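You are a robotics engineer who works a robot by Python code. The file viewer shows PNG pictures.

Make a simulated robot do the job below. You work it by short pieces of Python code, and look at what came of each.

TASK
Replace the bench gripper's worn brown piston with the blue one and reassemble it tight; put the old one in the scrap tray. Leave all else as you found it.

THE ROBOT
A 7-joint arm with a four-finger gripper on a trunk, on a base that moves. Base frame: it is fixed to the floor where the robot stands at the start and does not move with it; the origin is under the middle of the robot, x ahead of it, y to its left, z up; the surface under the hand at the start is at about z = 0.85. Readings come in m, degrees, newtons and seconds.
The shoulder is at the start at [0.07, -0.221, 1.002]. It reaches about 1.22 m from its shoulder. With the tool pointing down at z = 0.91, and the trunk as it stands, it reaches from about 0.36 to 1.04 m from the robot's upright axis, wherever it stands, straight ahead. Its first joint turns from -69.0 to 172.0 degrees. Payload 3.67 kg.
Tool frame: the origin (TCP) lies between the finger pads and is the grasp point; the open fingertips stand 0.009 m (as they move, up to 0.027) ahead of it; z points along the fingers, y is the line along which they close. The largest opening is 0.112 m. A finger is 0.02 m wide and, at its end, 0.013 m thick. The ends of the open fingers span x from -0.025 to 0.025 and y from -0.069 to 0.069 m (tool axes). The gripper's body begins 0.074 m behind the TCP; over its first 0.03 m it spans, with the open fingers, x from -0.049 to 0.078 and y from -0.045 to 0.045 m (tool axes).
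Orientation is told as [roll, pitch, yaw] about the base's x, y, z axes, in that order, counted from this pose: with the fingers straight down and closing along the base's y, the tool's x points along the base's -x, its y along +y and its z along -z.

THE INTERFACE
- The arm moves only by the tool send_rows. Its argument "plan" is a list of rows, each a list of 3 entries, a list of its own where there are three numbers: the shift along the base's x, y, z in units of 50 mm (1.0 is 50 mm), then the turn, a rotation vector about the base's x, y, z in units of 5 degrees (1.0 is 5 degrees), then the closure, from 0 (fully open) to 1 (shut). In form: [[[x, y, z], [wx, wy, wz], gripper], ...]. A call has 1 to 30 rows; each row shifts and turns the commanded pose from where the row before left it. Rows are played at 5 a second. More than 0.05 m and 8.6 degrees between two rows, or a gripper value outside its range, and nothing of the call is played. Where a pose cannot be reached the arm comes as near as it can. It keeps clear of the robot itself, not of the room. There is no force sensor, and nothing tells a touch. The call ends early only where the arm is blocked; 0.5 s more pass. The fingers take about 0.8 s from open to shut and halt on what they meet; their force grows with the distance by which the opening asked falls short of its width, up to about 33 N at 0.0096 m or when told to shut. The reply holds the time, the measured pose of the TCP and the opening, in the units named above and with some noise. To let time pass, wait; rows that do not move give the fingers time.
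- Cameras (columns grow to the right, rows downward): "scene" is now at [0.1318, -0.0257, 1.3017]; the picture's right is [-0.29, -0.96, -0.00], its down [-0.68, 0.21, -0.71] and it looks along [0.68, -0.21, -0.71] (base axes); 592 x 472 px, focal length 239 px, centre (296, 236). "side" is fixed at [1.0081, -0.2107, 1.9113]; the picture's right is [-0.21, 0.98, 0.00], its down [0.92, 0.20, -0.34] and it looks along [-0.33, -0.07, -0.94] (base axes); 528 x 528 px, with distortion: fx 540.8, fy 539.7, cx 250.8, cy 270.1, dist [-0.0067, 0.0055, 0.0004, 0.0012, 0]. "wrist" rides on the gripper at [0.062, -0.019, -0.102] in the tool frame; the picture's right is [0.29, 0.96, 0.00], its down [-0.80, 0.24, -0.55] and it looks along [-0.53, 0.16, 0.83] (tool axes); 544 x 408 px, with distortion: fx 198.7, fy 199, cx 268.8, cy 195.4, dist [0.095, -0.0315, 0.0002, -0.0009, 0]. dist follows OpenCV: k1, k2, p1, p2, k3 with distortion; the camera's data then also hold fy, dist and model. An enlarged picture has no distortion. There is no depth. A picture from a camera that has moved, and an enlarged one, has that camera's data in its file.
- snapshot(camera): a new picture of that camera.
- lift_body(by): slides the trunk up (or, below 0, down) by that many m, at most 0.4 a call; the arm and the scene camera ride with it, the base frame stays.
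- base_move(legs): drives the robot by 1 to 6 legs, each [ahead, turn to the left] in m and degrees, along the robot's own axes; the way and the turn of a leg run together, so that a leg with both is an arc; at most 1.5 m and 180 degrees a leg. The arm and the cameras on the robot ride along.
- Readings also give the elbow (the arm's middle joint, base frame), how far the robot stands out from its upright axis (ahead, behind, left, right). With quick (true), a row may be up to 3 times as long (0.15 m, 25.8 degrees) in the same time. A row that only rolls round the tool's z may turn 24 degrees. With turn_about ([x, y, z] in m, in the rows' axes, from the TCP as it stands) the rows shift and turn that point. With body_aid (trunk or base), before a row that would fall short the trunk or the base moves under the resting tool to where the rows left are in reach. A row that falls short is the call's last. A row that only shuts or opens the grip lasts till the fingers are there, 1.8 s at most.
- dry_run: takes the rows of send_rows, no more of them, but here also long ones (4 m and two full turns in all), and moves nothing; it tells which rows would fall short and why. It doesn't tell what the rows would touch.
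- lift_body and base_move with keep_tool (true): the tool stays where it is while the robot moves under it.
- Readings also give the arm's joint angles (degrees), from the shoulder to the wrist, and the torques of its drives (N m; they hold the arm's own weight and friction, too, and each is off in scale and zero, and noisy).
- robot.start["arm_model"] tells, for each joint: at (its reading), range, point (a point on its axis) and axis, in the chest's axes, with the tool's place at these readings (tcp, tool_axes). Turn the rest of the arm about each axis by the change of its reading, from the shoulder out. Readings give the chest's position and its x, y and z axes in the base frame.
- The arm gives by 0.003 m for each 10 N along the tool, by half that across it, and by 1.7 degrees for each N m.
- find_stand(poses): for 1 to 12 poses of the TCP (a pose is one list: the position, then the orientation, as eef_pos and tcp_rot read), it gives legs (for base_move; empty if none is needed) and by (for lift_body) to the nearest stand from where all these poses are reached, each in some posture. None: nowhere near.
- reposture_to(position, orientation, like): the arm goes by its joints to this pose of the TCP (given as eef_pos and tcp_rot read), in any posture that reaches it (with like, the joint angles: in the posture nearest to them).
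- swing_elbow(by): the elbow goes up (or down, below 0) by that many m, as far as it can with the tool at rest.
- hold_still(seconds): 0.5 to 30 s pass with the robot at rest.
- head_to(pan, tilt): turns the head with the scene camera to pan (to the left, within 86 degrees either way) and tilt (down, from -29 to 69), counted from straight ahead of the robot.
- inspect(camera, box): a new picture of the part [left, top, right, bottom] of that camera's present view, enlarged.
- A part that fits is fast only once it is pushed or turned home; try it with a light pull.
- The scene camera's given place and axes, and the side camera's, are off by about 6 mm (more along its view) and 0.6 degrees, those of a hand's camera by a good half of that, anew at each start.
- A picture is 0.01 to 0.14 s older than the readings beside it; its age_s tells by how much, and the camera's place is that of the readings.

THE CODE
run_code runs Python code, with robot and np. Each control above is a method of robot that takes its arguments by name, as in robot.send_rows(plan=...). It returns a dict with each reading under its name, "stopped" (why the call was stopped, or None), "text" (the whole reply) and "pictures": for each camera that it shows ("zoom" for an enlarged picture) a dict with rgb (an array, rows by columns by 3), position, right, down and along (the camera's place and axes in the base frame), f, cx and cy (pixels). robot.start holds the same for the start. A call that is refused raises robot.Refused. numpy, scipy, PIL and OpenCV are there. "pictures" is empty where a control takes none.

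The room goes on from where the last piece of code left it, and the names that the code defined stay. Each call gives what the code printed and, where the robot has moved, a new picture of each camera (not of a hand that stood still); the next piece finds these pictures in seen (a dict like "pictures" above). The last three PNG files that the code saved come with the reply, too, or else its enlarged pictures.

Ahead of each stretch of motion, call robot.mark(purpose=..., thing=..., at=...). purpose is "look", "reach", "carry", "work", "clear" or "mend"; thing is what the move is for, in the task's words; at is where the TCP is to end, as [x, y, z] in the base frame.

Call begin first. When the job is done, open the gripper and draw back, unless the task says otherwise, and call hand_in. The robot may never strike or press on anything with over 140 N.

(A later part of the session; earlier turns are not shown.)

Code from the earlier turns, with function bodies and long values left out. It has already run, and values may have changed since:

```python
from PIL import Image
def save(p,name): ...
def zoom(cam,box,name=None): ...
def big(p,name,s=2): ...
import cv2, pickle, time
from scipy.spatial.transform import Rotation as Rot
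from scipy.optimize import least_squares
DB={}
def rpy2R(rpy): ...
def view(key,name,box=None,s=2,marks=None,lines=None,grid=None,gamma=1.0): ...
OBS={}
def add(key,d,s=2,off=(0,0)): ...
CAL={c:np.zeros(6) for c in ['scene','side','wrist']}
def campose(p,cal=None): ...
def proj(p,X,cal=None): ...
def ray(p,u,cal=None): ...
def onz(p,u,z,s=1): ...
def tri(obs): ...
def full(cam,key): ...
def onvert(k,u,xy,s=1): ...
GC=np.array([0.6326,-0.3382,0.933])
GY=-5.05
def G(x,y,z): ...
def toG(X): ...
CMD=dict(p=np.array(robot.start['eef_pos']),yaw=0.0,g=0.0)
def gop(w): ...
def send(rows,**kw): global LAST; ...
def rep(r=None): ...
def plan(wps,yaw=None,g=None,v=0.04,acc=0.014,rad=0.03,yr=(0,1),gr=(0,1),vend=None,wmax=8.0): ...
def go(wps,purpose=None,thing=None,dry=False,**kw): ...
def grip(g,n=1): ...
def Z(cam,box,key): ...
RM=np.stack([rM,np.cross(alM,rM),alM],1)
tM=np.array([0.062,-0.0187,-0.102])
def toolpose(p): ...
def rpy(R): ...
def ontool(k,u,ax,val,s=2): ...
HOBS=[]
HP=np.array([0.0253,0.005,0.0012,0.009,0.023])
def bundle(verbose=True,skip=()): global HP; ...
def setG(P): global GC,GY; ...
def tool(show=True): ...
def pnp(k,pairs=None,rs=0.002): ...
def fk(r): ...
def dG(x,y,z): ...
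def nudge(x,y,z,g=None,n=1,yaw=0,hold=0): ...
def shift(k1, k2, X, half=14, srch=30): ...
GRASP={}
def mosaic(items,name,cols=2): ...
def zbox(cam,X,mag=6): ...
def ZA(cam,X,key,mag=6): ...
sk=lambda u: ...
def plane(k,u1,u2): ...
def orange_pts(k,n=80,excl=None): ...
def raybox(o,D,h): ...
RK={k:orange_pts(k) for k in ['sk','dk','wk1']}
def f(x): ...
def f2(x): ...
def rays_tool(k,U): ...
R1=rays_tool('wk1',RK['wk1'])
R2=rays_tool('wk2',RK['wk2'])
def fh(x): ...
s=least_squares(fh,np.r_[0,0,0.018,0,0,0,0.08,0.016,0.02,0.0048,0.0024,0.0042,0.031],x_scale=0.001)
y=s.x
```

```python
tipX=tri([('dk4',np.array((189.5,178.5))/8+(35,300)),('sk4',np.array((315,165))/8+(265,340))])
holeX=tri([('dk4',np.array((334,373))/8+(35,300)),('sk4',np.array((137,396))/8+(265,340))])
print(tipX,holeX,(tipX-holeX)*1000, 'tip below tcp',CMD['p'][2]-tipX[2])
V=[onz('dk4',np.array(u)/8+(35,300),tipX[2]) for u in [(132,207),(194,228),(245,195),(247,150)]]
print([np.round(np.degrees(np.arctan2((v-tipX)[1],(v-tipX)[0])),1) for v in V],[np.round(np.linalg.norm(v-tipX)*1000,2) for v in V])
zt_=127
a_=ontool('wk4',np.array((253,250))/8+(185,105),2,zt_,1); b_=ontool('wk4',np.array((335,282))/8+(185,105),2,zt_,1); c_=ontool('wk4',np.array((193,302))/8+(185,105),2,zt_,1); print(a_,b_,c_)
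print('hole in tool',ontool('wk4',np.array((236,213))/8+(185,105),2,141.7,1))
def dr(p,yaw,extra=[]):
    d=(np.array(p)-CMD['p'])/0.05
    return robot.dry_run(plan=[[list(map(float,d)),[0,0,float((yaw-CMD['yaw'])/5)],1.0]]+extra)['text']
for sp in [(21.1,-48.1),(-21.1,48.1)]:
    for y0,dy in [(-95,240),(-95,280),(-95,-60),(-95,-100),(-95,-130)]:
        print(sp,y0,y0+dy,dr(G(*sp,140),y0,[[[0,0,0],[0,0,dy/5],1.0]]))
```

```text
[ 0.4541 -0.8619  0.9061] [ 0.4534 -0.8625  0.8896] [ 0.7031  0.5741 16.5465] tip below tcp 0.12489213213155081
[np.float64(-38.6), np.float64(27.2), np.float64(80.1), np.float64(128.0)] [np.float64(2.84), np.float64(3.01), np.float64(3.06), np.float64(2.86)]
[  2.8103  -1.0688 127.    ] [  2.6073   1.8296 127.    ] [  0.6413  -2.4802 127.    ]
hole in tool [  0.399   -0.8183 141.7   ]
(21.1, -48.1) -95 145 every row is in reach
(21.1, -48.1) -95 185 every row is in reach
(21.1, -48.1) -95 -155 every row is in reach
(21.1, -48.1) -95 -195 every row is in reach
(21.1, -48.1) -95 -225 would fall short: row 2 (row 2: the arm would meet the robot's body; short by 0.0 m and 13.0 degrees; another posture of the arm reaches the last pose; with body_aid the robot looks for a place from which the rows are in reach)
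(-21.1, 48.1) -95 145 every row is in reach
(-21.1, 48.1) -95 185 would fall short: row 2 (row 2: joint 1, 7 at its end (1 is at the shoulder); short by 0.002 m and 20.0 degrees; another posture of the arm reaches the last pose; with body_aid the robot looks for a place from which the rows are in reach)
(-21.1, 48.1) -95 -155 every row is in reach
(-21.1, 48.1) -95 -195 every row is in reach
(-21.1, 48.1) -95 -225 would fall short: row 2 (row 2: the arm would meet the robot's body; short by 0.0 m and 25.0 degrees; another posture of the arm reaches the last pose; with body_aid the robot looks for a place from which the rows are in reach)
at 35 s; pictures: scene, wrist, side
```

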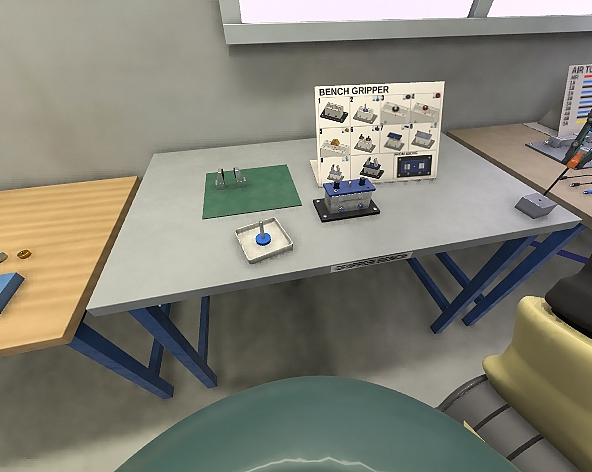

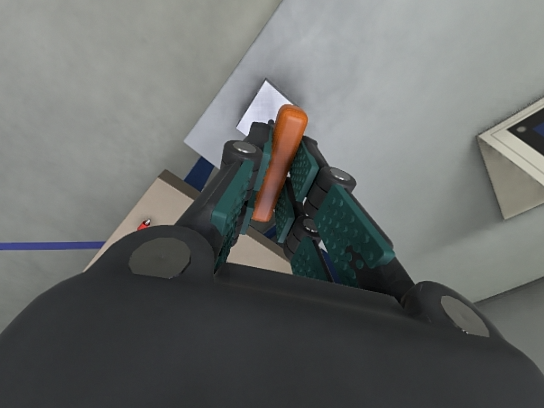

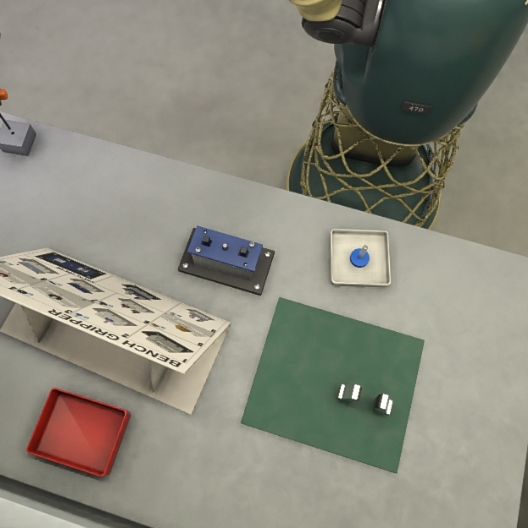

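```python
KL=125.0
SR=np.array([21.1,-48.1]); SL=np.array([-21.1,48.1])
p0=CMD['p'].copy()
wp=[p0+[0,0,0.04],G(SR[0]-5,SR[1]-40,KL+45),G(*SR,KL+30),G(*SR,KL+11)]
go(wp,yaw=-153,yr=(0.05,0.92),rad=0.03,dry=True)
r=go(wp,'carry','hex key to the rear right screw',yaw=-153,yr=(0.05,0.92),rad=0.03); tool()
print([l for l in r['text'].split('\n') if 'allow' in l])
def look3(X,tag,half=40,gam=0.8,wr=True):
    ks=[]
    for cam,k in [('scene','s'),('side','d')]+([('wrist','w')] if wr else []):
        ZA(cam,X,k+tag); u=np.round(proj(k+tag,X)).astype(int); h=half if cam!='wrist' else int(half*1.5)
        box=[u[0]-h,u[1]-h,u[0]+h,u[1]+h]; ks.append((k+tag,box,480/(2*h),gam)); CROP[k+tag]=(np.array(box[:2]),480/(2*h),np.array([480*(len(ks)-1),0]))
    mosaic(ks,'a1.png',cols=3)
CROP={}
def pk(k,u):
    off,s,po=CROP[k]; return (np.array(u)-po)/s+off
look3(G(*SR,8),'A')
```

```text
17 every row is in reach
t 39.0 stop None | cmdG [ 21.1 -48.1 136. ] yaw -153.0 | measG [ 23.2 -47.7 138.5] [-0.2, 0.1, -153.1] open 0.0159
   q [157.5, -13.5, -32.4, 104.4, 25.5, -65.0, 114.6] tau [30.8, -0.02, -8.02, -13.47, 0.12, 0.0, -0.08] chest z 1.0022
   tool G [ 20.59 -47.58 137.39] rpy [  -0.23    0.06 -153.05]  minus cmd [-0.51  0.52  1.39]
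["joints allow a turn about the tool's z of: [0.0, -360.0]"]
at 39 s; pictures: scene, wrist, side, a1.png
```

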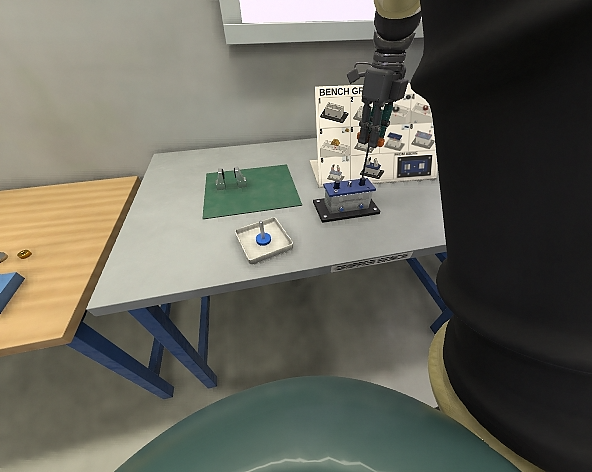

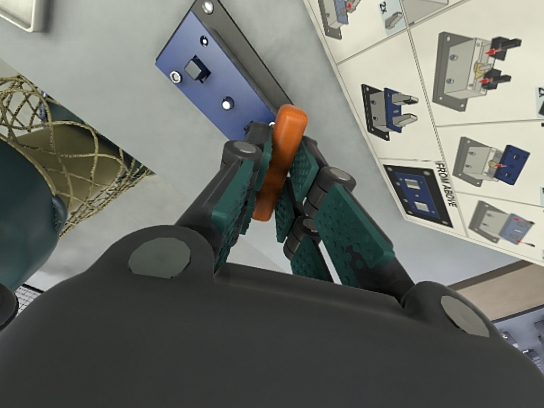

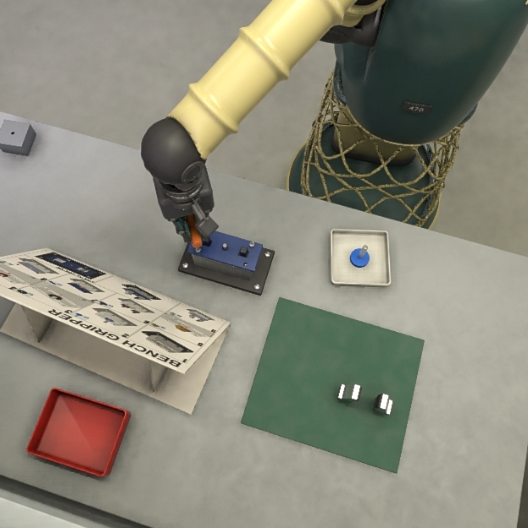

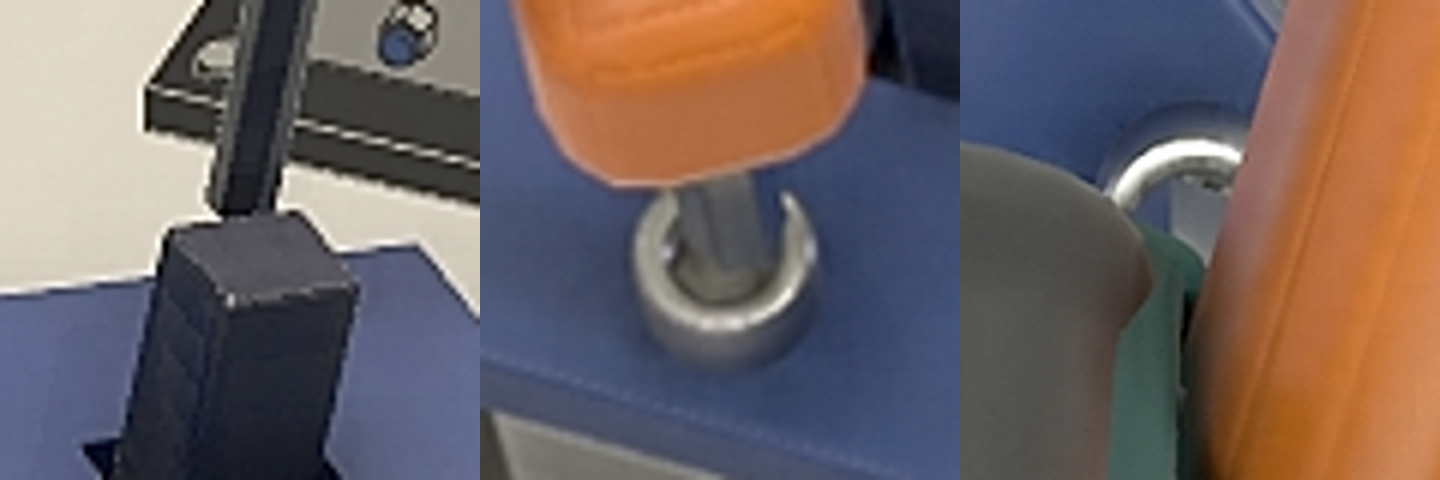

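```python
from scipy.ndimage import map_coordinates, gaussian_filter
def GM(Xg): return GC+Rot.from_euler('z',GY,degrees=True).apply(np.asarray(Xg,float)/1000.)
def seg(a,b,step=2.0,trim=2.0):
    a=np.array(a,float);b=np.array(b,float);L=np.linalg.norm(b-a);t=(b-a)/L
    s=np.linspace(trim,L-trim,max(2,int((L-2*trim)/step)+1)); return a+s[:,None]*t,np.tile(t,(len(s),1))
def circ(c,r,n=16,a0=0,a1=360):
    a=np.radians(np.linspace(a0,a1,n,endpoint=False)); return np.array(c)+r*np.stack([np.cos(a),np.sin(a),0*a],1),np.stack([-np.sin(a),np.cos(a),0*a],1)
def boxsil(c,hx,hy,ztop,zbot,cam,trim=3.0,step=2.0):
    E=[]
    for s in(-1,1):
        z=zbot if (cam[0]-c[0])*s>hx else ztop; E.append(seg((c[0]+s*hx,c[1]-hy,z),(c[0]+s*hx,c[1]+hy,z),step,trim))
        z=zbot if (cam[1]-c[1])*s>hy else ztop; E.append(seg((c[0]-hx,c[1]+s*hy,z),(c[0]+hx,c[1]+s*hy,z),step,trim))
    return E
DIM=dict(chx=28.8,chy=68.0,cth=7.0,bhx=48.0,bhy=88.0,bz=-67.5,bz2=-78.0)
def model_cover(cam,D=None):
    D=D or DIM
    return boxsil((0,0),D['chx'],D['chy'],-0.2,-D['cth']+0.2,cam)+boxsil((0,0),D['bhx'],D['bhy'],D['bz']-0.4,D['bz2']+0.5,cam,trim=5)
def cat(E): return np.concatenate([e[0] for e in E]),np.concatenate([e[1] for e in E])
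def camG(k): return toG(campose(DB[k])[0])
def overlay(k,E,name,x=None,box=None,s=2,gamma=0.8):
    L=[[tuple(u) for u in projx(k,e[0],x)] for e in E]; view(k,name,box=box,s=s,lines=L,gamma=gamma)
def projx(k,Xg,x=None):
    X=GM(Xg)
    if x is not None:
        o=toolpose(k)[0] if DB[k]['cam']=='wrist' else GC
        X=Rot.from_rotvec(-x[3:]).apply(X-o-x[:3])+o
    return proj(k,X)
for u in [(289,833),(984,733),(182,596)]: print(np.round(toG(onz('s0',u,GC[2]-0.0678,2)),1))
for u in [(338,171),(731,311)]: print(np.round(toG(onz('w4',u,GC[2]-0.0678,2)),1))
print(np.round(toG(onz('d0',(922,982),GC[2]-0.0678,2)),1),np.round(toG(onz('d0',(113,186),GC[2]-0.0678,2)),1))
Z('wrist',[140,0,340,150],'wB'); overlay('wB',model_cover(camG('wB')),'a2.png')
```

```text
[-49.5  90.  -67.8]
[-50.6 -88.4 -67.8]
[ 47.5  90.  -67.8]
[-47.9  89.2 -67.8]
[ 51.6  89.3 -67.8]
[ 48.8  89.4 -67.8] [-49.4 -90.2 -67.8]
at 39 s; pictures: a2.png
```

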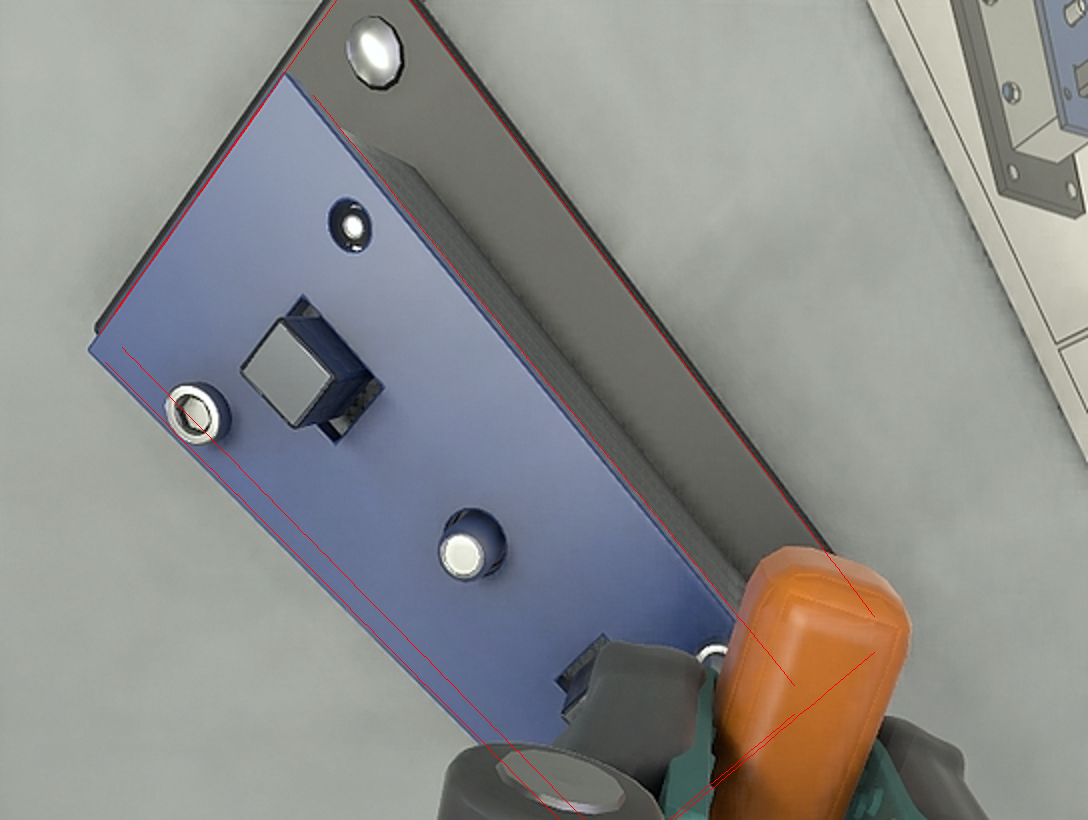

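```python
DIM.update(bhx=49.7,bhy=89.7)
def occl(cam,Xg,boxes):
    ok=np.ones(len(Xg),bool); D=cam-Xg
    for lo,hi in boxes:
        with np.errstate(divide='ignore',invalid='ignore'):
            t1=(np.array(lo)-Xg)/D; t2=(np.array(hi)-Xg)/D
        tn=np.minimum(t1,t2).max(1); tf=np.maximum(t1,t2).min(1)
        ok&=~((tn<tf)&(tn>0.004)&(tn<1))
    return ok
def handboxes(op,key=False):
    h=op/2; B=[]
    for s in(-1,1):
        y0,y1=sorted([s*(h-1.5),s*(h+16)]); B.append(((-27,y0,-20),(27,y1,29)))
        y0,y1=sorted([s*(h-1.5),s*(h+26)]); B.append(((-30,y0,-75),(30,y1,-12)))
    if key: B.append(((-42,-9.5,2),(42,9.5,28)))
    return B
def edgepts(k,Xg,T,x,rng):
    p=DB[k]
    if 'sm' not in p: p['sm']=gaussian_filter(np.asarray(p['rgb']).astype(float),(0.7,0.7,0))
    u=projx(k,Xg,x); t=projx(k,Xg+T*0.3,x)-u; t/=np.linalg.norm(t,axis=1)[:,None]; n=np.stack([-t[:,1],t[:,0]],1)
    s=np.arange(-rng-1,rng+1.01,0.25); H,W=p['sm'].shape[:2]
    prof=0
    for o in(-1,0,1):
        Q=u[:,None]+s[None,:,None]*n[:,None]+o*t[:,None]
        prof=prof+np.stack([map_coordinates(p['sm'][...,c],[Q[...,1]-0.5,Q[...,0]-0.5],order=1,mode='nearest') for c in range(3)],-1)/3
    g=np.linalg.norm(prof[:,4:]-prof[:,:-4],axis=-1); ss=s[2:-2]
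    inside=(u[:,0]>4)&(u[:,0]<W-4)&(u[:,1]>4)&(u[:,1]<H-4)
    return u,n,g,ss,inside
def track(k,modelf,hand=None,held=[],gb=None,rs=0.003,x0=None,show=True,ts=0.003):
    cam=camG(k); Xg,T=cat(modelf(cam))
    gb=gb if gb is not None else [((-30.3,-69.5,-8.5),(30.3,69.5,1.5)),((-30,-61.5,-66),(30,61.5,-8))]
    ok=occl(cam,Xg,gb)|(Xg[:,2]>-20)
    if DB[k]['cam']=='wrist':
        o,Rt=toolpose(k); ok&=occl((campose(DB[k])[0]-o)@Rt*1000,(GM(Xg)-o)@Rt*1000,(hand or [])+held)
    else: o=GC
    Xg,T=Xg[ok],T[ok]; x=np.zeros(6) if x0 is None else np.array(x0,float)
    u,n,g,ss,ins=edgepts(k,Xg,T,x,22); Xg,T,u,n,g=Xg[ins],T[ins],u[ins],n[ins],np.minimum(g[ins],25)
    J=np.stack([((projx(k,Xg,x+np.eye(6)[i]*1e-4)-u)*n).sum(1)/1e-4 for i in range(3)],1)
    gr=np.arange(-4,4.01,0.25)/1000; gz=np.arange(-3,3.01,0.75)/1000 if DB[k]['cam']=='wrist' else np.array([0.]); Dd=np.array(np.meshgrid(gr,gr,gz)).reshape(3,-1).T
    ii=np.clip(np.round((Dd@J.T-ss[0])/0.25).astype(int),0,len(ss)-1); sc=g[np.arange(len(g))[None],ii].sum(1); x[:3]+=Dd[sc.argmax()]
    for rng in(3,2,1.5):
        u,n,g,ss,ins=edgepts(k,Xg,T,x,rng); j=g.argmax(1); good=ins&(g.max(1)>5)&(j>0)&(j<g.shape[1]-1); j=np.clip(j,1,g.shape[1]-2); i=np.arange(len(g))
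        d=ss[j]+0.125*(g[i,j-1]-g[i,j+1])/(g[i,j-1]-2*g[i,j]+g[i,j+1]-1e-9); tgt=(u+d[:,None]*n)[good]; nn=n[good]; XX=Xg[good]
        f=lambda x:np.r_[((projx(k,XX,x)-tgt)*nn).sum(1)/0.5*0.35,x[3:]/rs,x[:3]/ts]
        s=least_squares(f,x,x_scale=0.001,loss='soft_l1',f_scale=0.5); x=s.x
    res=((projx(k,XX,x)-tgt)*nn).sum(1)
    DB[k]['x']=x; DB[k]['edge']=(XX,tgt,nn)
    if show:
        if DB[k]['cam']=='wrist':
            R=Rot.from_rotvec(x[3:]).as_matrix()@Rt; c=DB[k].get('cmd')
            print(k,'tool G',np.round(toG(o+x[:3]),2),'rpy',np.round(rpy(R),2),'-cmd',np.round(toG(o+x[:3])-toG(c['p']),2) if c else None,'n',good.sum(),'/',len(good),'med res',np.round(np.median(np.abs(res)),2))
        else: print(k,np.round(x[:3]*1000,2),np.round(np.degrees(x[3:]),2),good.sum(),len(good),np.round(np.median(np.abs(res)),2))
    return x
def truetool(k):
    o,Rt=toolpose(k); x=DB[k]['x']; return o+x[:3],Rot.from_rotvec(x[3:]).as_matrix()@Rt
def tool2G(k,pt):
    o,R=truetool(k); return toG(o+R@(np.array(pt,float)/1000))
for k,op in [('w1',50),('w2',50),('w3',26),('w4',48),('w5',26),('w6',26)]: track(k,model_cover,handboxes(op),held=[((-16,-14,-31),(16,14,37))] if k!='w1' else [])
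track('wB',model_cover,handboxes(16,True))
TIP=np.array([0.2,0.4,125.0]); print('tip G',tool2G('wB',TIP))
overlay('wB',model_cover(camG('wB'))+[circ((-21.1,48.1,6),5,24),circ((21.1,-48.1,6),5,24),circ((0,0,0),6.5,24),circ((21.1,48.1,0),3.7,24)],'a2.png',x=DB['wB']['x'])
def keymodel(tip,yaw,L=40):
    E=[];V=[np.array(tip)+2.887*np.array([np.cos(a),np.sin(a),0]) for a in np.radians(yaw-GY+30+60*np.arange(7))]
    E.append((np.array(V),None))
    for v in V[:6]: E.append((np.array([v,v+[0,0,L]]),None))
    return E
def ov3(tag,E,name='a1.png'):
    ims=[]
    for c in 'sdw':
        k=c+tag
        if k not in DB: continue
        off,s,po=CROP[k]; w=int(round(480/s)); L=[[tuple(u) for u in projx(k,e[0],DB[k].get('x'))] for e in E]
        ims.append(view(k,name,box=[off[0],off[1],off[0]+w,off[1]+w],s=s,lines=L,gamma=0.8))
    M=Image.new('RGB',(480*len(ims),480))
    for i,im in enumerate(ims): M.paste(im,(480*i,0))
    M.save(name)
DB['wA']['x']=DB['wB']['x']
for k in['sA','dA']: track(k,model_cover,rs=1e-5)
ov3('A',keymodel(tool2G('wB',TIP),CMD['yaw'])+[circ((*SR,6),5,24)])
```

```text
w1 tool G [ -5.86 -38.78 118.44] rpy [  0.26   0.17 -95.12] -cmd [-2.29 -0.08 -1.09] n 287 / 292 med res 0.12
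w2 tool G [ -1.71 -36.95  38.4 ] rpy [  0.11   0.15 -95.13] -cmd [-1.85 -0.11 -0.49] n 88 / 103 med res 0.11
w3 tool G [  0.66 -38.52  36.25] rpy [  0.14   0.18 -95.09] -cmd [-1.47 -1.68 -1.64] n 89 / 103 med res 0.15
w4 tool G [ 0.84 39.26 38.01] rpy [  0.01  -0.07 -95.06] -cmd [0.84 1.76 0.01] n 108 / 108 med res 0.11
w5 tool G [ 0.84 38.62 37.79] rpy [ -0.09   0.11 -95.14] -cmd [ 0.84  1.12 -0.21] n 65 / 66 med res 0.23
w6 tool G [-0.52 38.93 67.87] rpy [  0.29   0.08 -95.03] -cmd [-0.52  1.43 -0.13] n 65 / 65 med res 0.14
wB tool G [ 21.73 -48.01 139.55] rpy [  -0.08    0.2  -153.12] -cmd [0.63 0.09 3.55] n 185 / 185 med res 0.08
tip G [ 22.3812 -47.874   14.5478]
sA [ 5.03 -2.33 -3.41] [-0.  0.  0.] 268 287 0.43
dA [-3.51 -1.63 -9.13] [-0. -0. -0.] 196 236 0.12
at 39 s; pictures: a2.png, a1.png
```

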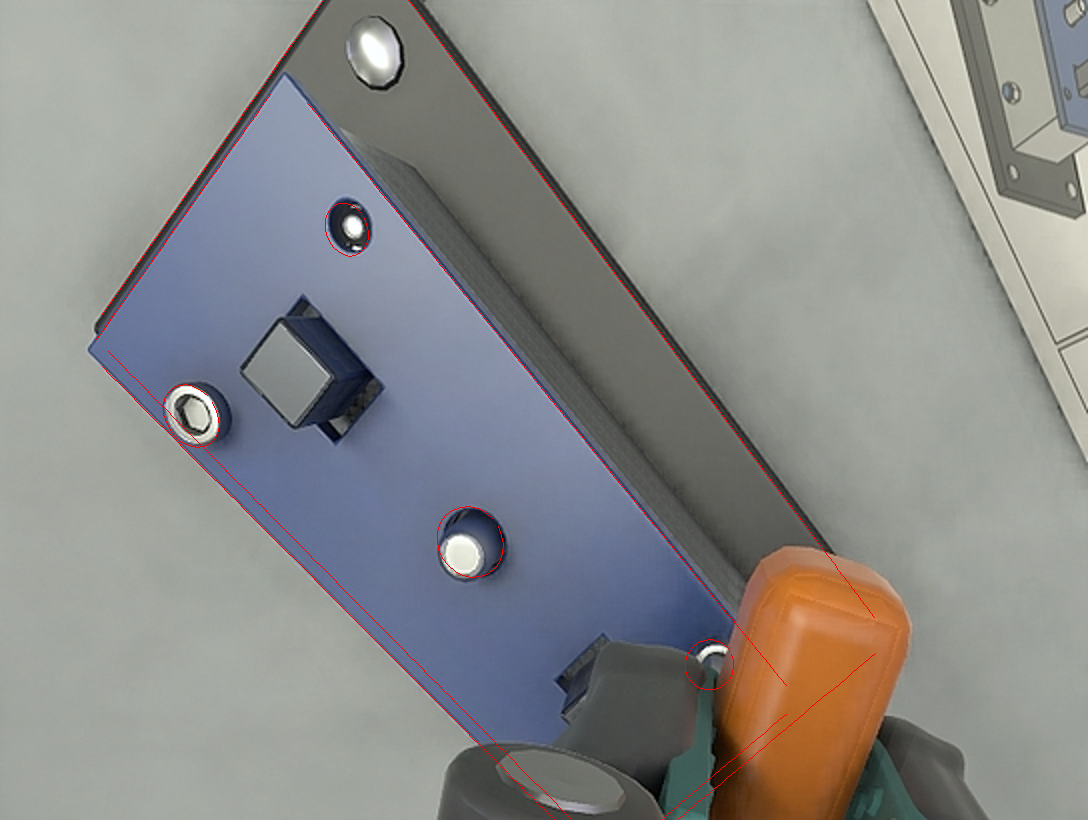

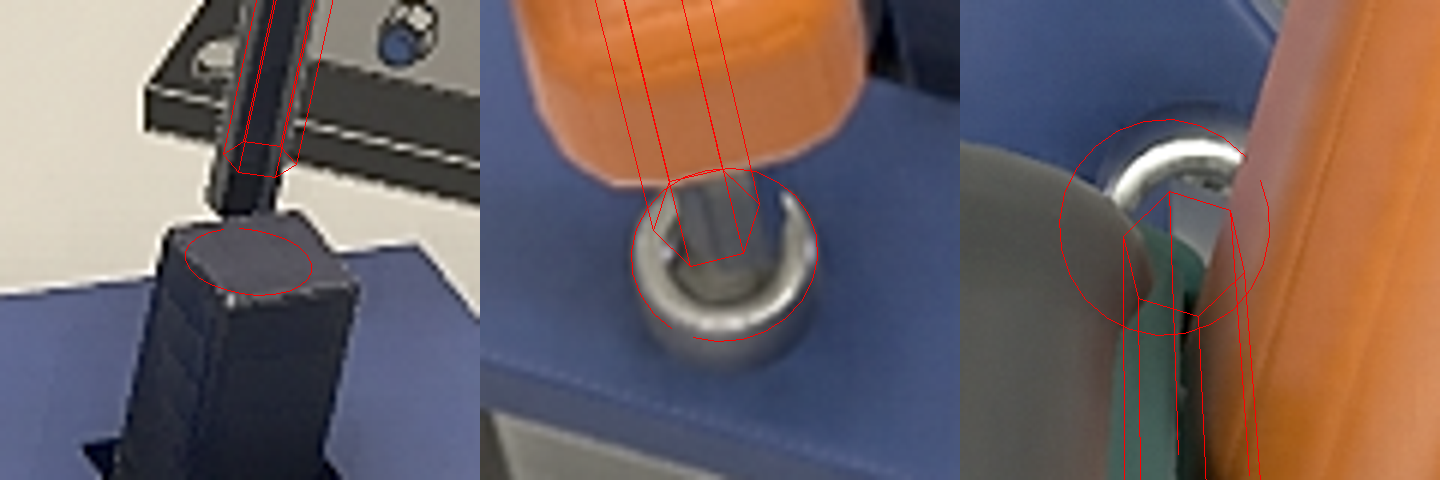

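```python
PN=['chx','chy','cth','bhx','bhy','bz','bz2','px','py','rh','rr','sh','rs']
DIM.update(px=21.1,py=48.1,rh=3.6,rr=6.4,sh=5.9,rs=4.9)
def model_full(cam,D=None):
    D=D or DIM; E=[]
    def bs(hx,hy,zt,zb,n1,n2,fr):
        for s in(-1,1):
            z=zb if cam[0]*s>hx else zt; t=np.linspace(-fr,fr,n2); E.append((np.stack([s*hx+0*t,t*hy,z+0*t],1),np.tile([0,1.,0],(n2,1))))
            z=zb if cam[1]*s>hy else zt; t=np.linspace(-fr,fr,n1); E.append((np.stack([t*hx,s*hy+0*t,z+0*t],1),np.tile([1.,0,0],(n1,1))))
    bs(D['chx'],D['chy'],-0.15,-D['cth']+0.15,18,36,0.92); bs(D['bhx'],D['bhy'],D['bz']-0.4,D['bz2']+0.5,18,30,0.92)
    for s in(-1,1): E.append(circ((s*D['px'],s*D['py'],0),D['rh'],14))
    return E
VIEWS={'s0':None,'d0':None,'d2':None,'s6':None,'sA':None,'w0':112,'w1':50,'w2':50,'w4':48,'w6':26,'wB':16}
JAW=[((-13,24,2),(13,51,28)),((-13,20,28),(13,45,68))]; JAWR=[((-13,-51,2),(13,-24,28)),((-13,-45,28),(13,-20,68))]
POSTS=[((-7,31,0),(7,45,21)),((-7,-45,0),(7,-31,21))]
BODY=[((-28,-67.3,-6.5),(28,67.3,-0.6)),((-30,-61.5,-66),(30,61.5,-8))]
def visible(k,Xg):
    cam=camG(k); ex={'s0':JAW+JAWR,'d0':JAW+JAWR,'w0':JAW+JAWR,'w1':JAW+JAWR,'w2':JAW+JAWR,'w4':JAW}.get(k,POSTS)
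    ok=occl(cam,Xg,ex)&(occl(cam,Xg,[((-30.3,-69.5,-8.5),(30.3,69.5,1.5)),((-30,-61.5,-66),(30,61.5,-8))])|(Xg[:,2]>-20))
    if DB[k]['cam']=='wrist':
        o,Rt=toolpose(k); ok&=occl((campose(DB[k])[0]-o)@Rt*1000,(GM(Xg)-o)@Rt*1000,handboxes(VIEWS[k],k=='wB')+([((-16,-14,-31),(16,14,37))] if k=='w6' else []))
    return ok
XV={k:(DB[k]['x'].copy() if DB[k]['cam']=='wrist' and 'x' in DB[k] else np.zeros(6)) for k in VIEWS}
cams=['scene','side','wrist']; GC0,GY0=GC.copy(),GY
def joint(rng):
    global GC,GY,HP
    CG={k:camG(k) for k in VIEWS}; ED={}
    for k in VIEWS:
        Xg,T=cat(model_full(CG[k])); u,n,g,ss,ins=edgepts(k,Xg,T,XV[k],rng); j=g.argmax(1); good=ins&visible(k,Xg)&(g.max(1)>5)&(j>0)&(j<g.shape[1]-1); j=np.clip(j,1,g.shape[1]-2); i=np.arange(len(g))
        d=ss[j]+0.125*(g[i,j-1]-g[i,j+1])/(g[i,j-1]-2*g[i,j]+g[i,j+1]-1e-9); ED[k]=(good,(u+d[:,None]*n)[good],n[good])
    far=[n for n in ['prod','pbase']]
    def f(z,parts=False):
        global GC,GY
        for i,c in enumerate(cams): CAL[c]=z[6*i:6*i+6]
        GC=z[18:21]; GY=z[21]*1000; D=dict(DIM); D.update(zip(PN[:10],z[22:32]*1000)); hp=z[32:37]; r=[]; pr={}
        for i,k in enumerate(VIEWS):
            x=z[37+6*i:43+6*i]; good,tg,nn=ED[k]; Xg,_=cat(model_full(CG[k],D)); e=((projx(k,Xg[good],x)-tg)*nn).sum(1); pr[k]=e
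            e=e/0.3; r.append(0.4*np.sign(e)*np.sqrt(2*(np.sqrt(1+e*e)-1)))
            if DB[k]['cam']=='wrist':
                r.append(x[:3]/0.0009); r.append(x[3:]/0.0015)
                if 'cmd' in DB[k] and k!='w1': r.append((toolpose(k)[0]+x[:3]-DB[k]['cmd']['p'])/[0.0012,0.0012,0.0006])
            else: r.append(x[:3]/(0.0002 if DB[k]['cam']=='scene' else 1e-6)); r.append(x[3:]/(0.0002 if DB[k]['cam']=='scene' else 1e-6))
        for k,u,xs,ys,op,tk in HOBS:
            if k=='s1f': continue
            o,Rt=toolpose(tk); Xt=np.array([np.sign(xs)*(hp[0] if abs(xs)==2 else hp[1]),ys*(op/2000+hp[2]),hp[3] if op==112 else hp[4]]); r.append((proj(k,o+Rt@Xt)-u)/1.5)
        r.append((hp-[0.025,0.005,0.001,0.009,0.025])/0.0005)
        for c in cams: r.append(CAL[c][:3]/0.006); r.append(CAL[c][3:]/0.007)
        for n,ks in [('prod',('s0p','d0p'))]+[(n,('sk','dk')) for n in ['kFL','kBL','kbFL','kbBL']]:
            X=tri([(k,OBS[(k,n)]) for k in ks]); r+=[(proj(k,X)-OBS[(k,n)])/1.0 for k in ks]
        r.append([(GC[2]+D['bz2']/1000-0.85)/0.001])
        return pr if parts else np.concatenate(r)
    z0=np.r_[np.concatenate([CAL[c] for c in cams]),GC,GY/1000,[DIM[n]/1000 for n in PN[:10]],HP,np.concatenate([XV[k] for k in VIEWS])]
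    s=least_squares(f,z0,x_scale=0.001,max_nfev=8,diff_step=None); z=s.x; pr=f(z,True)
    for i,c in enumerate(cams): CAL[c]=z[6*i:6*i+6].copy()
    GC=z[18:21].copy(); DIM.update(zip(PN[:10],z[22:32]*1000)); HP=z[32:37]
    for i,k in enumerate(VIEWS): XV[k]=z[37+6*i:43+6*i].copy(); DB[k]['x']=XV[k]
    print('cost',s.cost,{k:round(float(np.median(np.abs(e))),2) for k,e in pr.items()})
t0=time.time()
for rng in (3,2,1.5): joint(rng)
print(time.time()-t0,GC,GY,{k:round(float(v),2) for k,v in DIM.items()},CAL,HP,'mount',tM+RM@CAL['wrist'][:3])
for k in VIEWS:
    if 'cmd' in DB[k] and DB[k]['cam']=='wrist': print(k,np.round(toG(truetool(k)[0]),2),'-cmd',np.round(toG(truetool(k)[0])-toG(DB[k]['cmd']['p']),2),'x',np.round(XV[k][:3]*1000,2),np.round(np.degrees(XV[k][3:]),2))
```

```text
cost 173.23412527861657 {'s0': 0.09, 'd0': 0.14, 'd2': 0.14, 's6': 0.16, 'sA': 0.09, 'w0': 0.17, 'w1': 0.19, 'w2': 0.18, 'w4': 0.2, 'w6': 0.07, 'wB': 0.35}
cost 163.5154179660135 {'s0': 0.08, 'd0': 0.15, 'd2': 0.19, 's6': 0.16, 'sA': 0.1, 'w0': 0.15, 'w1': 0.18, 'w2': 0.18, 'w4': 0.18, 'w6': 0.09, 'wB': 0.29}
cost 152.08977931458972 {'s0': 0.1, 'd0': 0.14, 'd2': 0.16, 's6': 0.15, 'sA': 0.1, 'w0': 0.17, 'w1': 0.18, 'w2': 0.17, 'w4': 0.22, 'w6': 0.07, 'wB': 0.26}
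53.22318696975708 [ 0.6364 -0.3371  0.9298] -5.081835041809966 {'chx': 28.66, 'chy': 67.56, 'cth': 8.08, 'bhx': 49.76, 'bhy': 89.4, 'bz': -68.4, 'bz2': -79.55, 'px': 21.08, 'py': 47.82, 'rh': 3.43, 'rr': 6.4, 'sh': 5.9, 'rs': 4.9} {'scene': array([-0.0011, -0.0016, -0.0065,  0.0017, -0.002 ,  0.0069]), 'side': array([-0.0009,  0.0059,  0.0077,  0.0014,  0.0051, -0.001 ]), 'wrist': array([-0.003 ,  0.0035,  0.0041,  0.0054, -0.0004,  0.0009])} [0.0256 0.0049 0.0011 0.0089 0.0251] mount [ 0.0562 -0.02   -0.1005]
w1 [ -5.27 -39.19 117.1 ] -cmd [-1.63 -0.76 -1.09] x [-0.05 -0.5  -1.11] [ 0.01  0.02 -0.03]
w2 [ -1.43 -37.25  37.3 ] -cmd [-1.49 -0.69 -0.24] x [ 0.78 -0.61 -1.31] [-0.03 -0.    0.02]
w4 [ 0.85 38.36 36.82] -cmd [0.86 0.58 0.17] x [-1.54  1.21 -1.56] [-0.06  0.04 -0.01]
w6 [ 0.2  38.08 66.87] -cmd [0.21 0.3  0.22] x [-0.28  0.3  -0.72] [ 0.   -0.03 -0.  ]
wB [ 20.95 -48.24 137.  ] -cmd [-0.07 -0.4   2.34] x [ 0.36 -0.96  0.95] [-0.   -0.16 -0.01]
at 39 s; pictures: none, as the robot has not moved
```

```python
SR=np.array([DIM['px'],-DIM['py']]); SL=-SR
a_=ontool('wk4',np.array((253,250))/8+(185,105),2,125,1); b_=ontool('wk4',np.array((335,282))/8+(185,105),2,125,1); print(a_,b_,'tips',ontool('wk2',(443,319),2,26.7),ontool('wk2',(617,374),2,26.7))
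TIP=np.array([(a_[0]+b_[0])/2-2.5,(a_[1]+b_[1])/2,125.0]); print(TIP)
DB['wA']['x']=DB['wB']['x']; DB['dA']['x']=np.zeros(6)
tg=tool2G('wB',TIP); print(tg)
ov3('A',keymodel(tg,CMD['yaw'])+[circ((*SR,6),4.9,24)])
mosaic([('dA',list(np.r_[CROP['dA'][0]+20,CROP['dA'][0]+60]),12,0.8),('wA',list(np.r_[CROP['wA'][0]+25,CROP['wA'][0]+85]),8,0.8)],'a2.png')
```

```text
[  3.7788  -1.0563 125.    ] [  3.578    1.8268 125.    ] tips [ 25.405 -15.398  26.7  ] [25.1815 16.1951 26.7   ]
[  1.1784   0.3852 125.    ]
[ 22.3347 -47.4333  12.0018]
at 39 s; pictures: a1.png, a2.png
```

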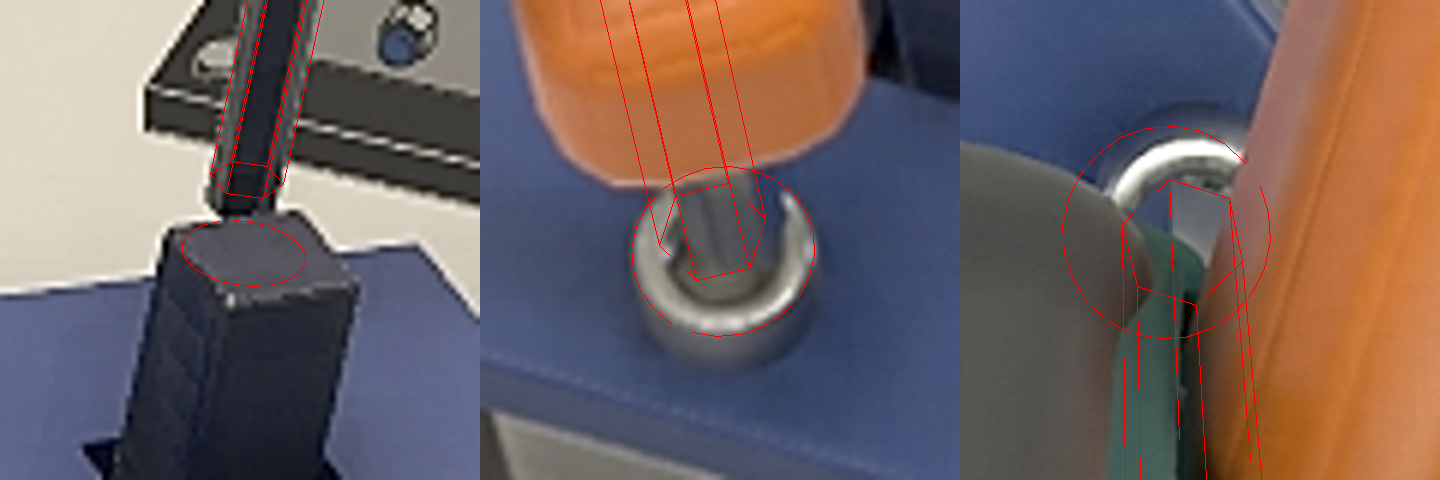

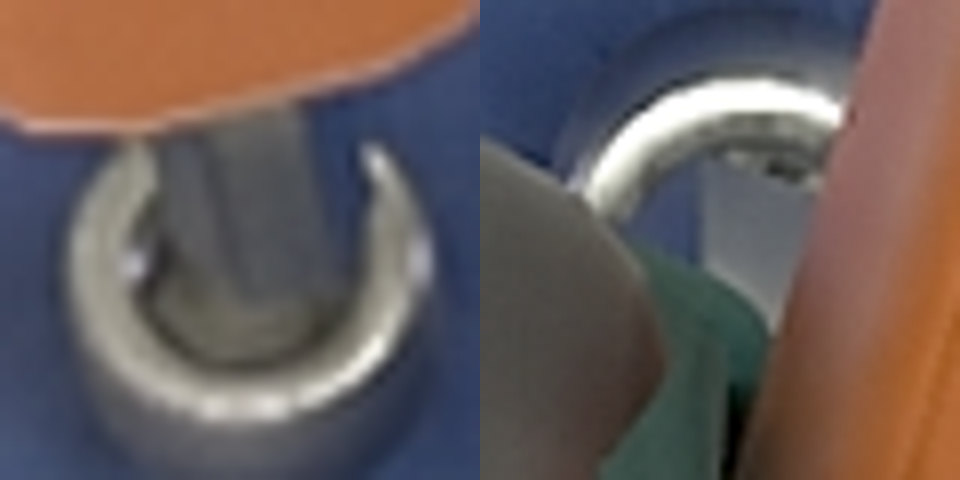

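```python
def fitcirc(Pts,r=None):
    Pts=np.array(Pts)[:,:2]
    if r is None:
        s=least_squares(lambda c:np.linalg.norm(Pts-c[:2],axis=1)-c[2],np.r_[Pts.mean(0),5]); return s.x
    best=None
    for d in [(1,0),(-1,0),(0,1),(0,-1)]:
        s=least_squares(lambda c:np.linalg.norm(Pts-c,axis=1)-r,Pts.mean(0)+np.array(d)*r*0.5)
        if best is None or s.cost<best.cost: best=s
    return best.x
offw=CROP['wA'][0]+25
ring=[(585,195),(620,138),(680,95),(745,77),(800,86),(843,106)]
for dz in (3.5,4.5,5.5):
    Q=[ontool('wA',(np.array(u)-(480,0))/8+offw,2,125+dz,1) for u in ring]; print(dz,fitcirc(Q,4.9),fitcirc(Q))
print('vertex',ontool('wA',np.array((220,152))/8+offw,2,125,1))
tipX=tri([('dA',np.array((275,214))/12+CROP['dA'][0]+20),('sA',pk('sA',(243,200)))]); print(toG(tipX),proj('dA',tipX)-(np.array((275,214))/12+CROP['dA'][0]+20))
print('head by side',toG(onz('dA',np.array((250,250))/12+CROP['dA'][0]+20,GC[2]+0.006)),SR)
o,Rt=toolpose('wA'); print(np.round([toG(o+Rt[:,i]*0.001)-toG(o) for i in range(2)],3))
```

```text
3.5 [0.27  1.575] [1.0406 1.0327 4.0852]
4.5 [0.0456 1.6555] [0.7997 1.1247 4.103 ]
5.5 [-0.1788  1.7359] [0.5588 1.2168 4.1209]
vertex [  3.8572  -1.0716 125.    ]
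[ 21.1551 -46.7497  10.9084] [-0.6335 -0.519 ]
head by side [ 20.7046 -47.8462   6.    ] [ 21.0771 -47.8193]
[[ 0.848  0.53   0.001]
 [ 0.53  -0.848 -0.004]]
at 39 s; pictures: none, as the robot has not moved
```

```python
def steps(L,g=None,**kw):
    g=CMD['g'] if g is None else g
    rows=[[list(map(float,dG(*l[:3])/0.05)),[0.,0.,float(l[3]/5) if len(l)>3 else 0.],float(g)] for l in L]
    r=send(rows,**kw); rep(r); return r
robot.mark(purpose='work',thing='hex key into the rear right screw',at=list(map(float,CMD['p']+dG(-0.3,-1.25,-8.5))))
steps([(-0.3,-1.25,-1.5),(0,0,-2),(0,0,-2),(0,0,-1.5),(0,0,-1.5)]); tool()
look3(G(*SR,8),'B')
print(shift('sA','sB',np.array(CROP['sA'][0])+(45,-40),half=12,srch=25))
```

```text
t 40.1 stop None | cmdG [ 20.7 -49.1 126.2] yaw -153.0 | measG [ 22.  -47.8 131.8] [-0.3, 0.2, -153.0] open 0.0159
   q [157.2, -13.2, -32.4, 104.8, 25.7, -64.4, 114.3] tau [25.61, 0.9, -6.46, -11.36, -0.04, 0.33, -0.03] chest z 1.0028
   tool G [ 19.07 -48.8  131.14] rpy [  -0.42    0.2  -153.1 ]  minus cmd [-1.65  0.29  4.99]
(array([ 4.0519, -7.677 ]), np.float32(0.9672975))
at 40 s; pictures: scene, wrist, side, a1.png
```

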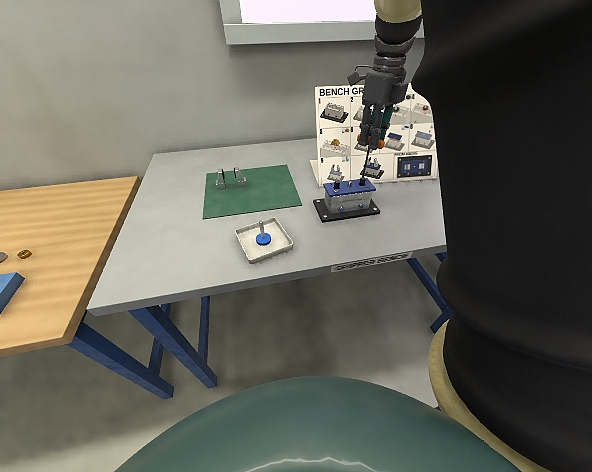

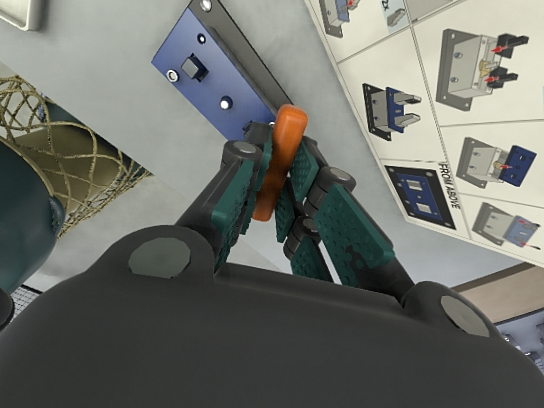

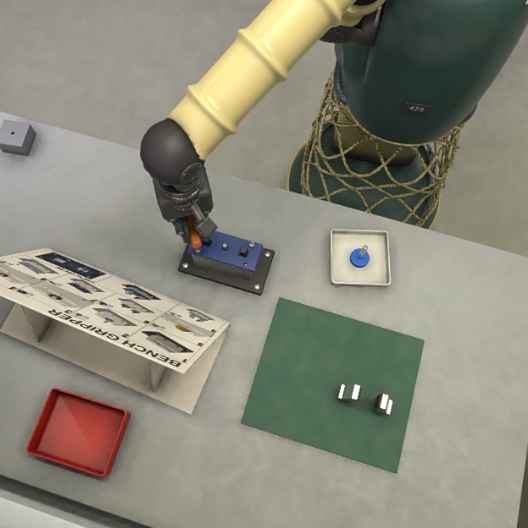

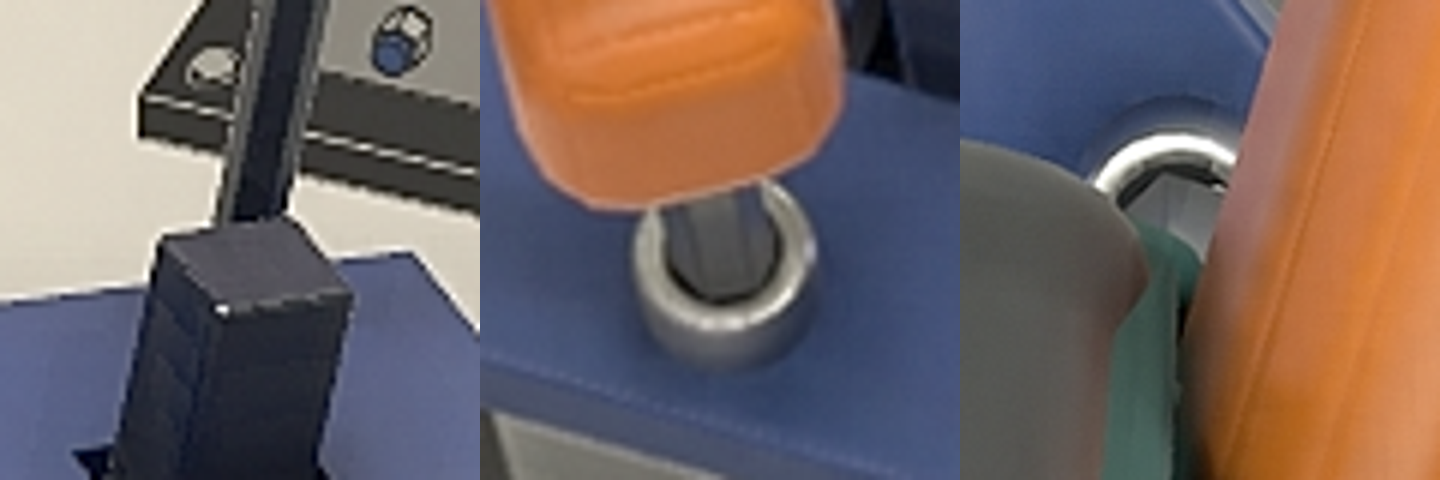

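```python
Z('wrist',[140,0,340,150],'wB2'); track('wB2',model_cover,handboxes(16,True)); track('wB',model_cover,handboxes(16,True))
mosaic([('sA',[200,0,440,280],2.2,0.8),('sB',[200,0,440,280],2.2,0.8)],'a2.png')
print(DB['sA']['cx'],DB['sA']['cy'],DB['sB']['cx'],DB['sB']['cy'])
Z('wrist',[262,116,282,131],'t'); Z('side',[190,241,206,257],'t2'); mosaic([('t',[68,0,476,408],1.3,0.7),('t2',[0,0,528,528],1,0.7)],'a1.png')
```

```text
wB2 tool G [ 23.58 -51.52 131.39] rpy [  -1.16   -0.6  -153.07] -cmd [ 2.87 -2.43  5.24] n 183 / 184 med res 0.08
wB tool G [ 19.46 -48.8  133.59] rpy [  -0.38    0.27 -153.08] -cmd [-1.26  0.29  7.43] n 20 / 20 med res 0.06
-103.1 584.8 -104.5 586.0
at 40 s; pictures: a2.png, a1.png
```

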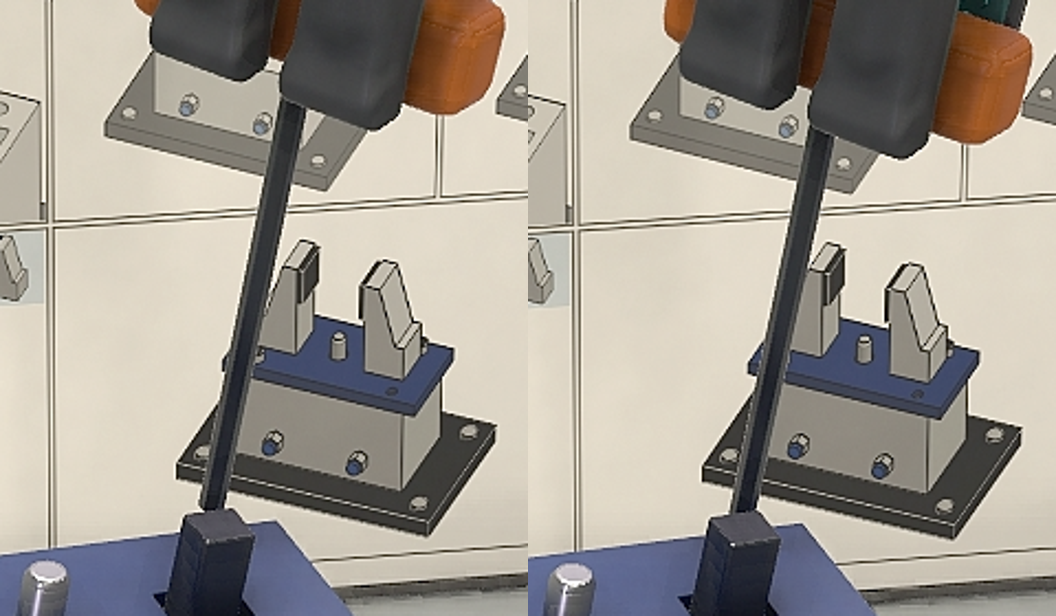

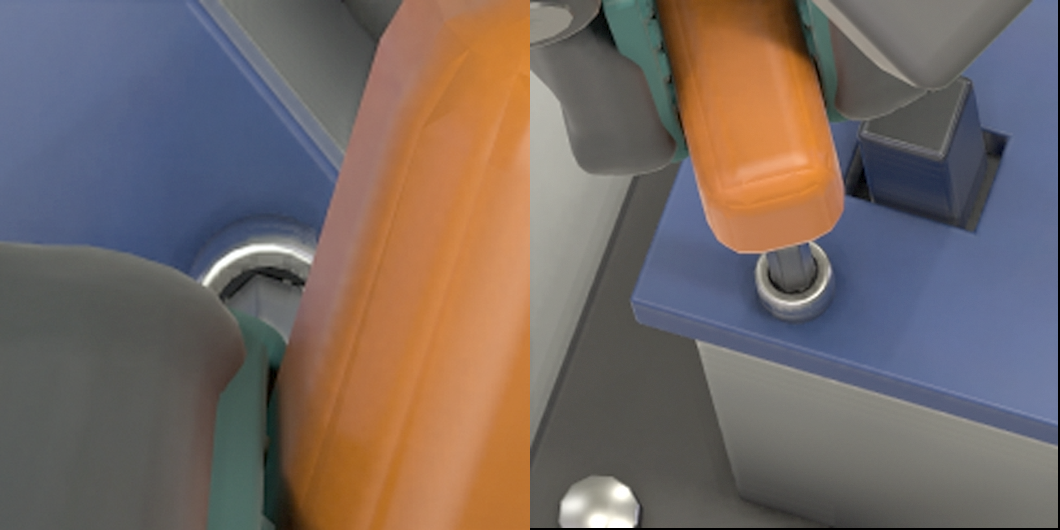

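```python
print(shift('sA','sB',np.array((200+370/2.2,125/2.2)),half=12,srch=25),shift('sA','sB',np.array((200+388/2.2,330/2.2)),half=12,srch=8), proj('sA',G(21,-48,101))-proj('sA',G(21,-48,100)))
mosaic([('t',[200,150,340,290],5,0.7),('t2',[210,225,320,335],700/110,0.7)],'a1.png')
def rect(k,c,z,half=7,n=420,x=None,gam=0.8):
    g=np.linspace(-half,half,n); X,Y=np.meshgrid(g,g,indexing='ij')
    Xg=np.stack([c[0]-X,c[1]-Y,z+0*X],-1).reshape(-1,3); u=projx(k,Xg,x).reshape(n,n,2).astype(np.float32)-0.5
    a=cv2.remap(np.asarray(DB[k]['rgb']).astype(np.uint8),u[...,0],u[...,1],cv2.INTER_CUBIC); return (255*(a/255.)**gam).astype(np.uint8)
Image.fromarray(np.hstack([rect('d2',SR,2.5),rect('d2',SL,2.5),rect('w1',SL,2.5,x=XV['w1'])])).save('a2.png')
```

```text
(array([ 0.118 , 13.0193]), np.float32(0.86179924)) (array([-1.0637,  1.2187]), np.float32(0.9598167)) [ 0.482  -2.2277]
at 40 s; pictures: a1.png, a2.png
```

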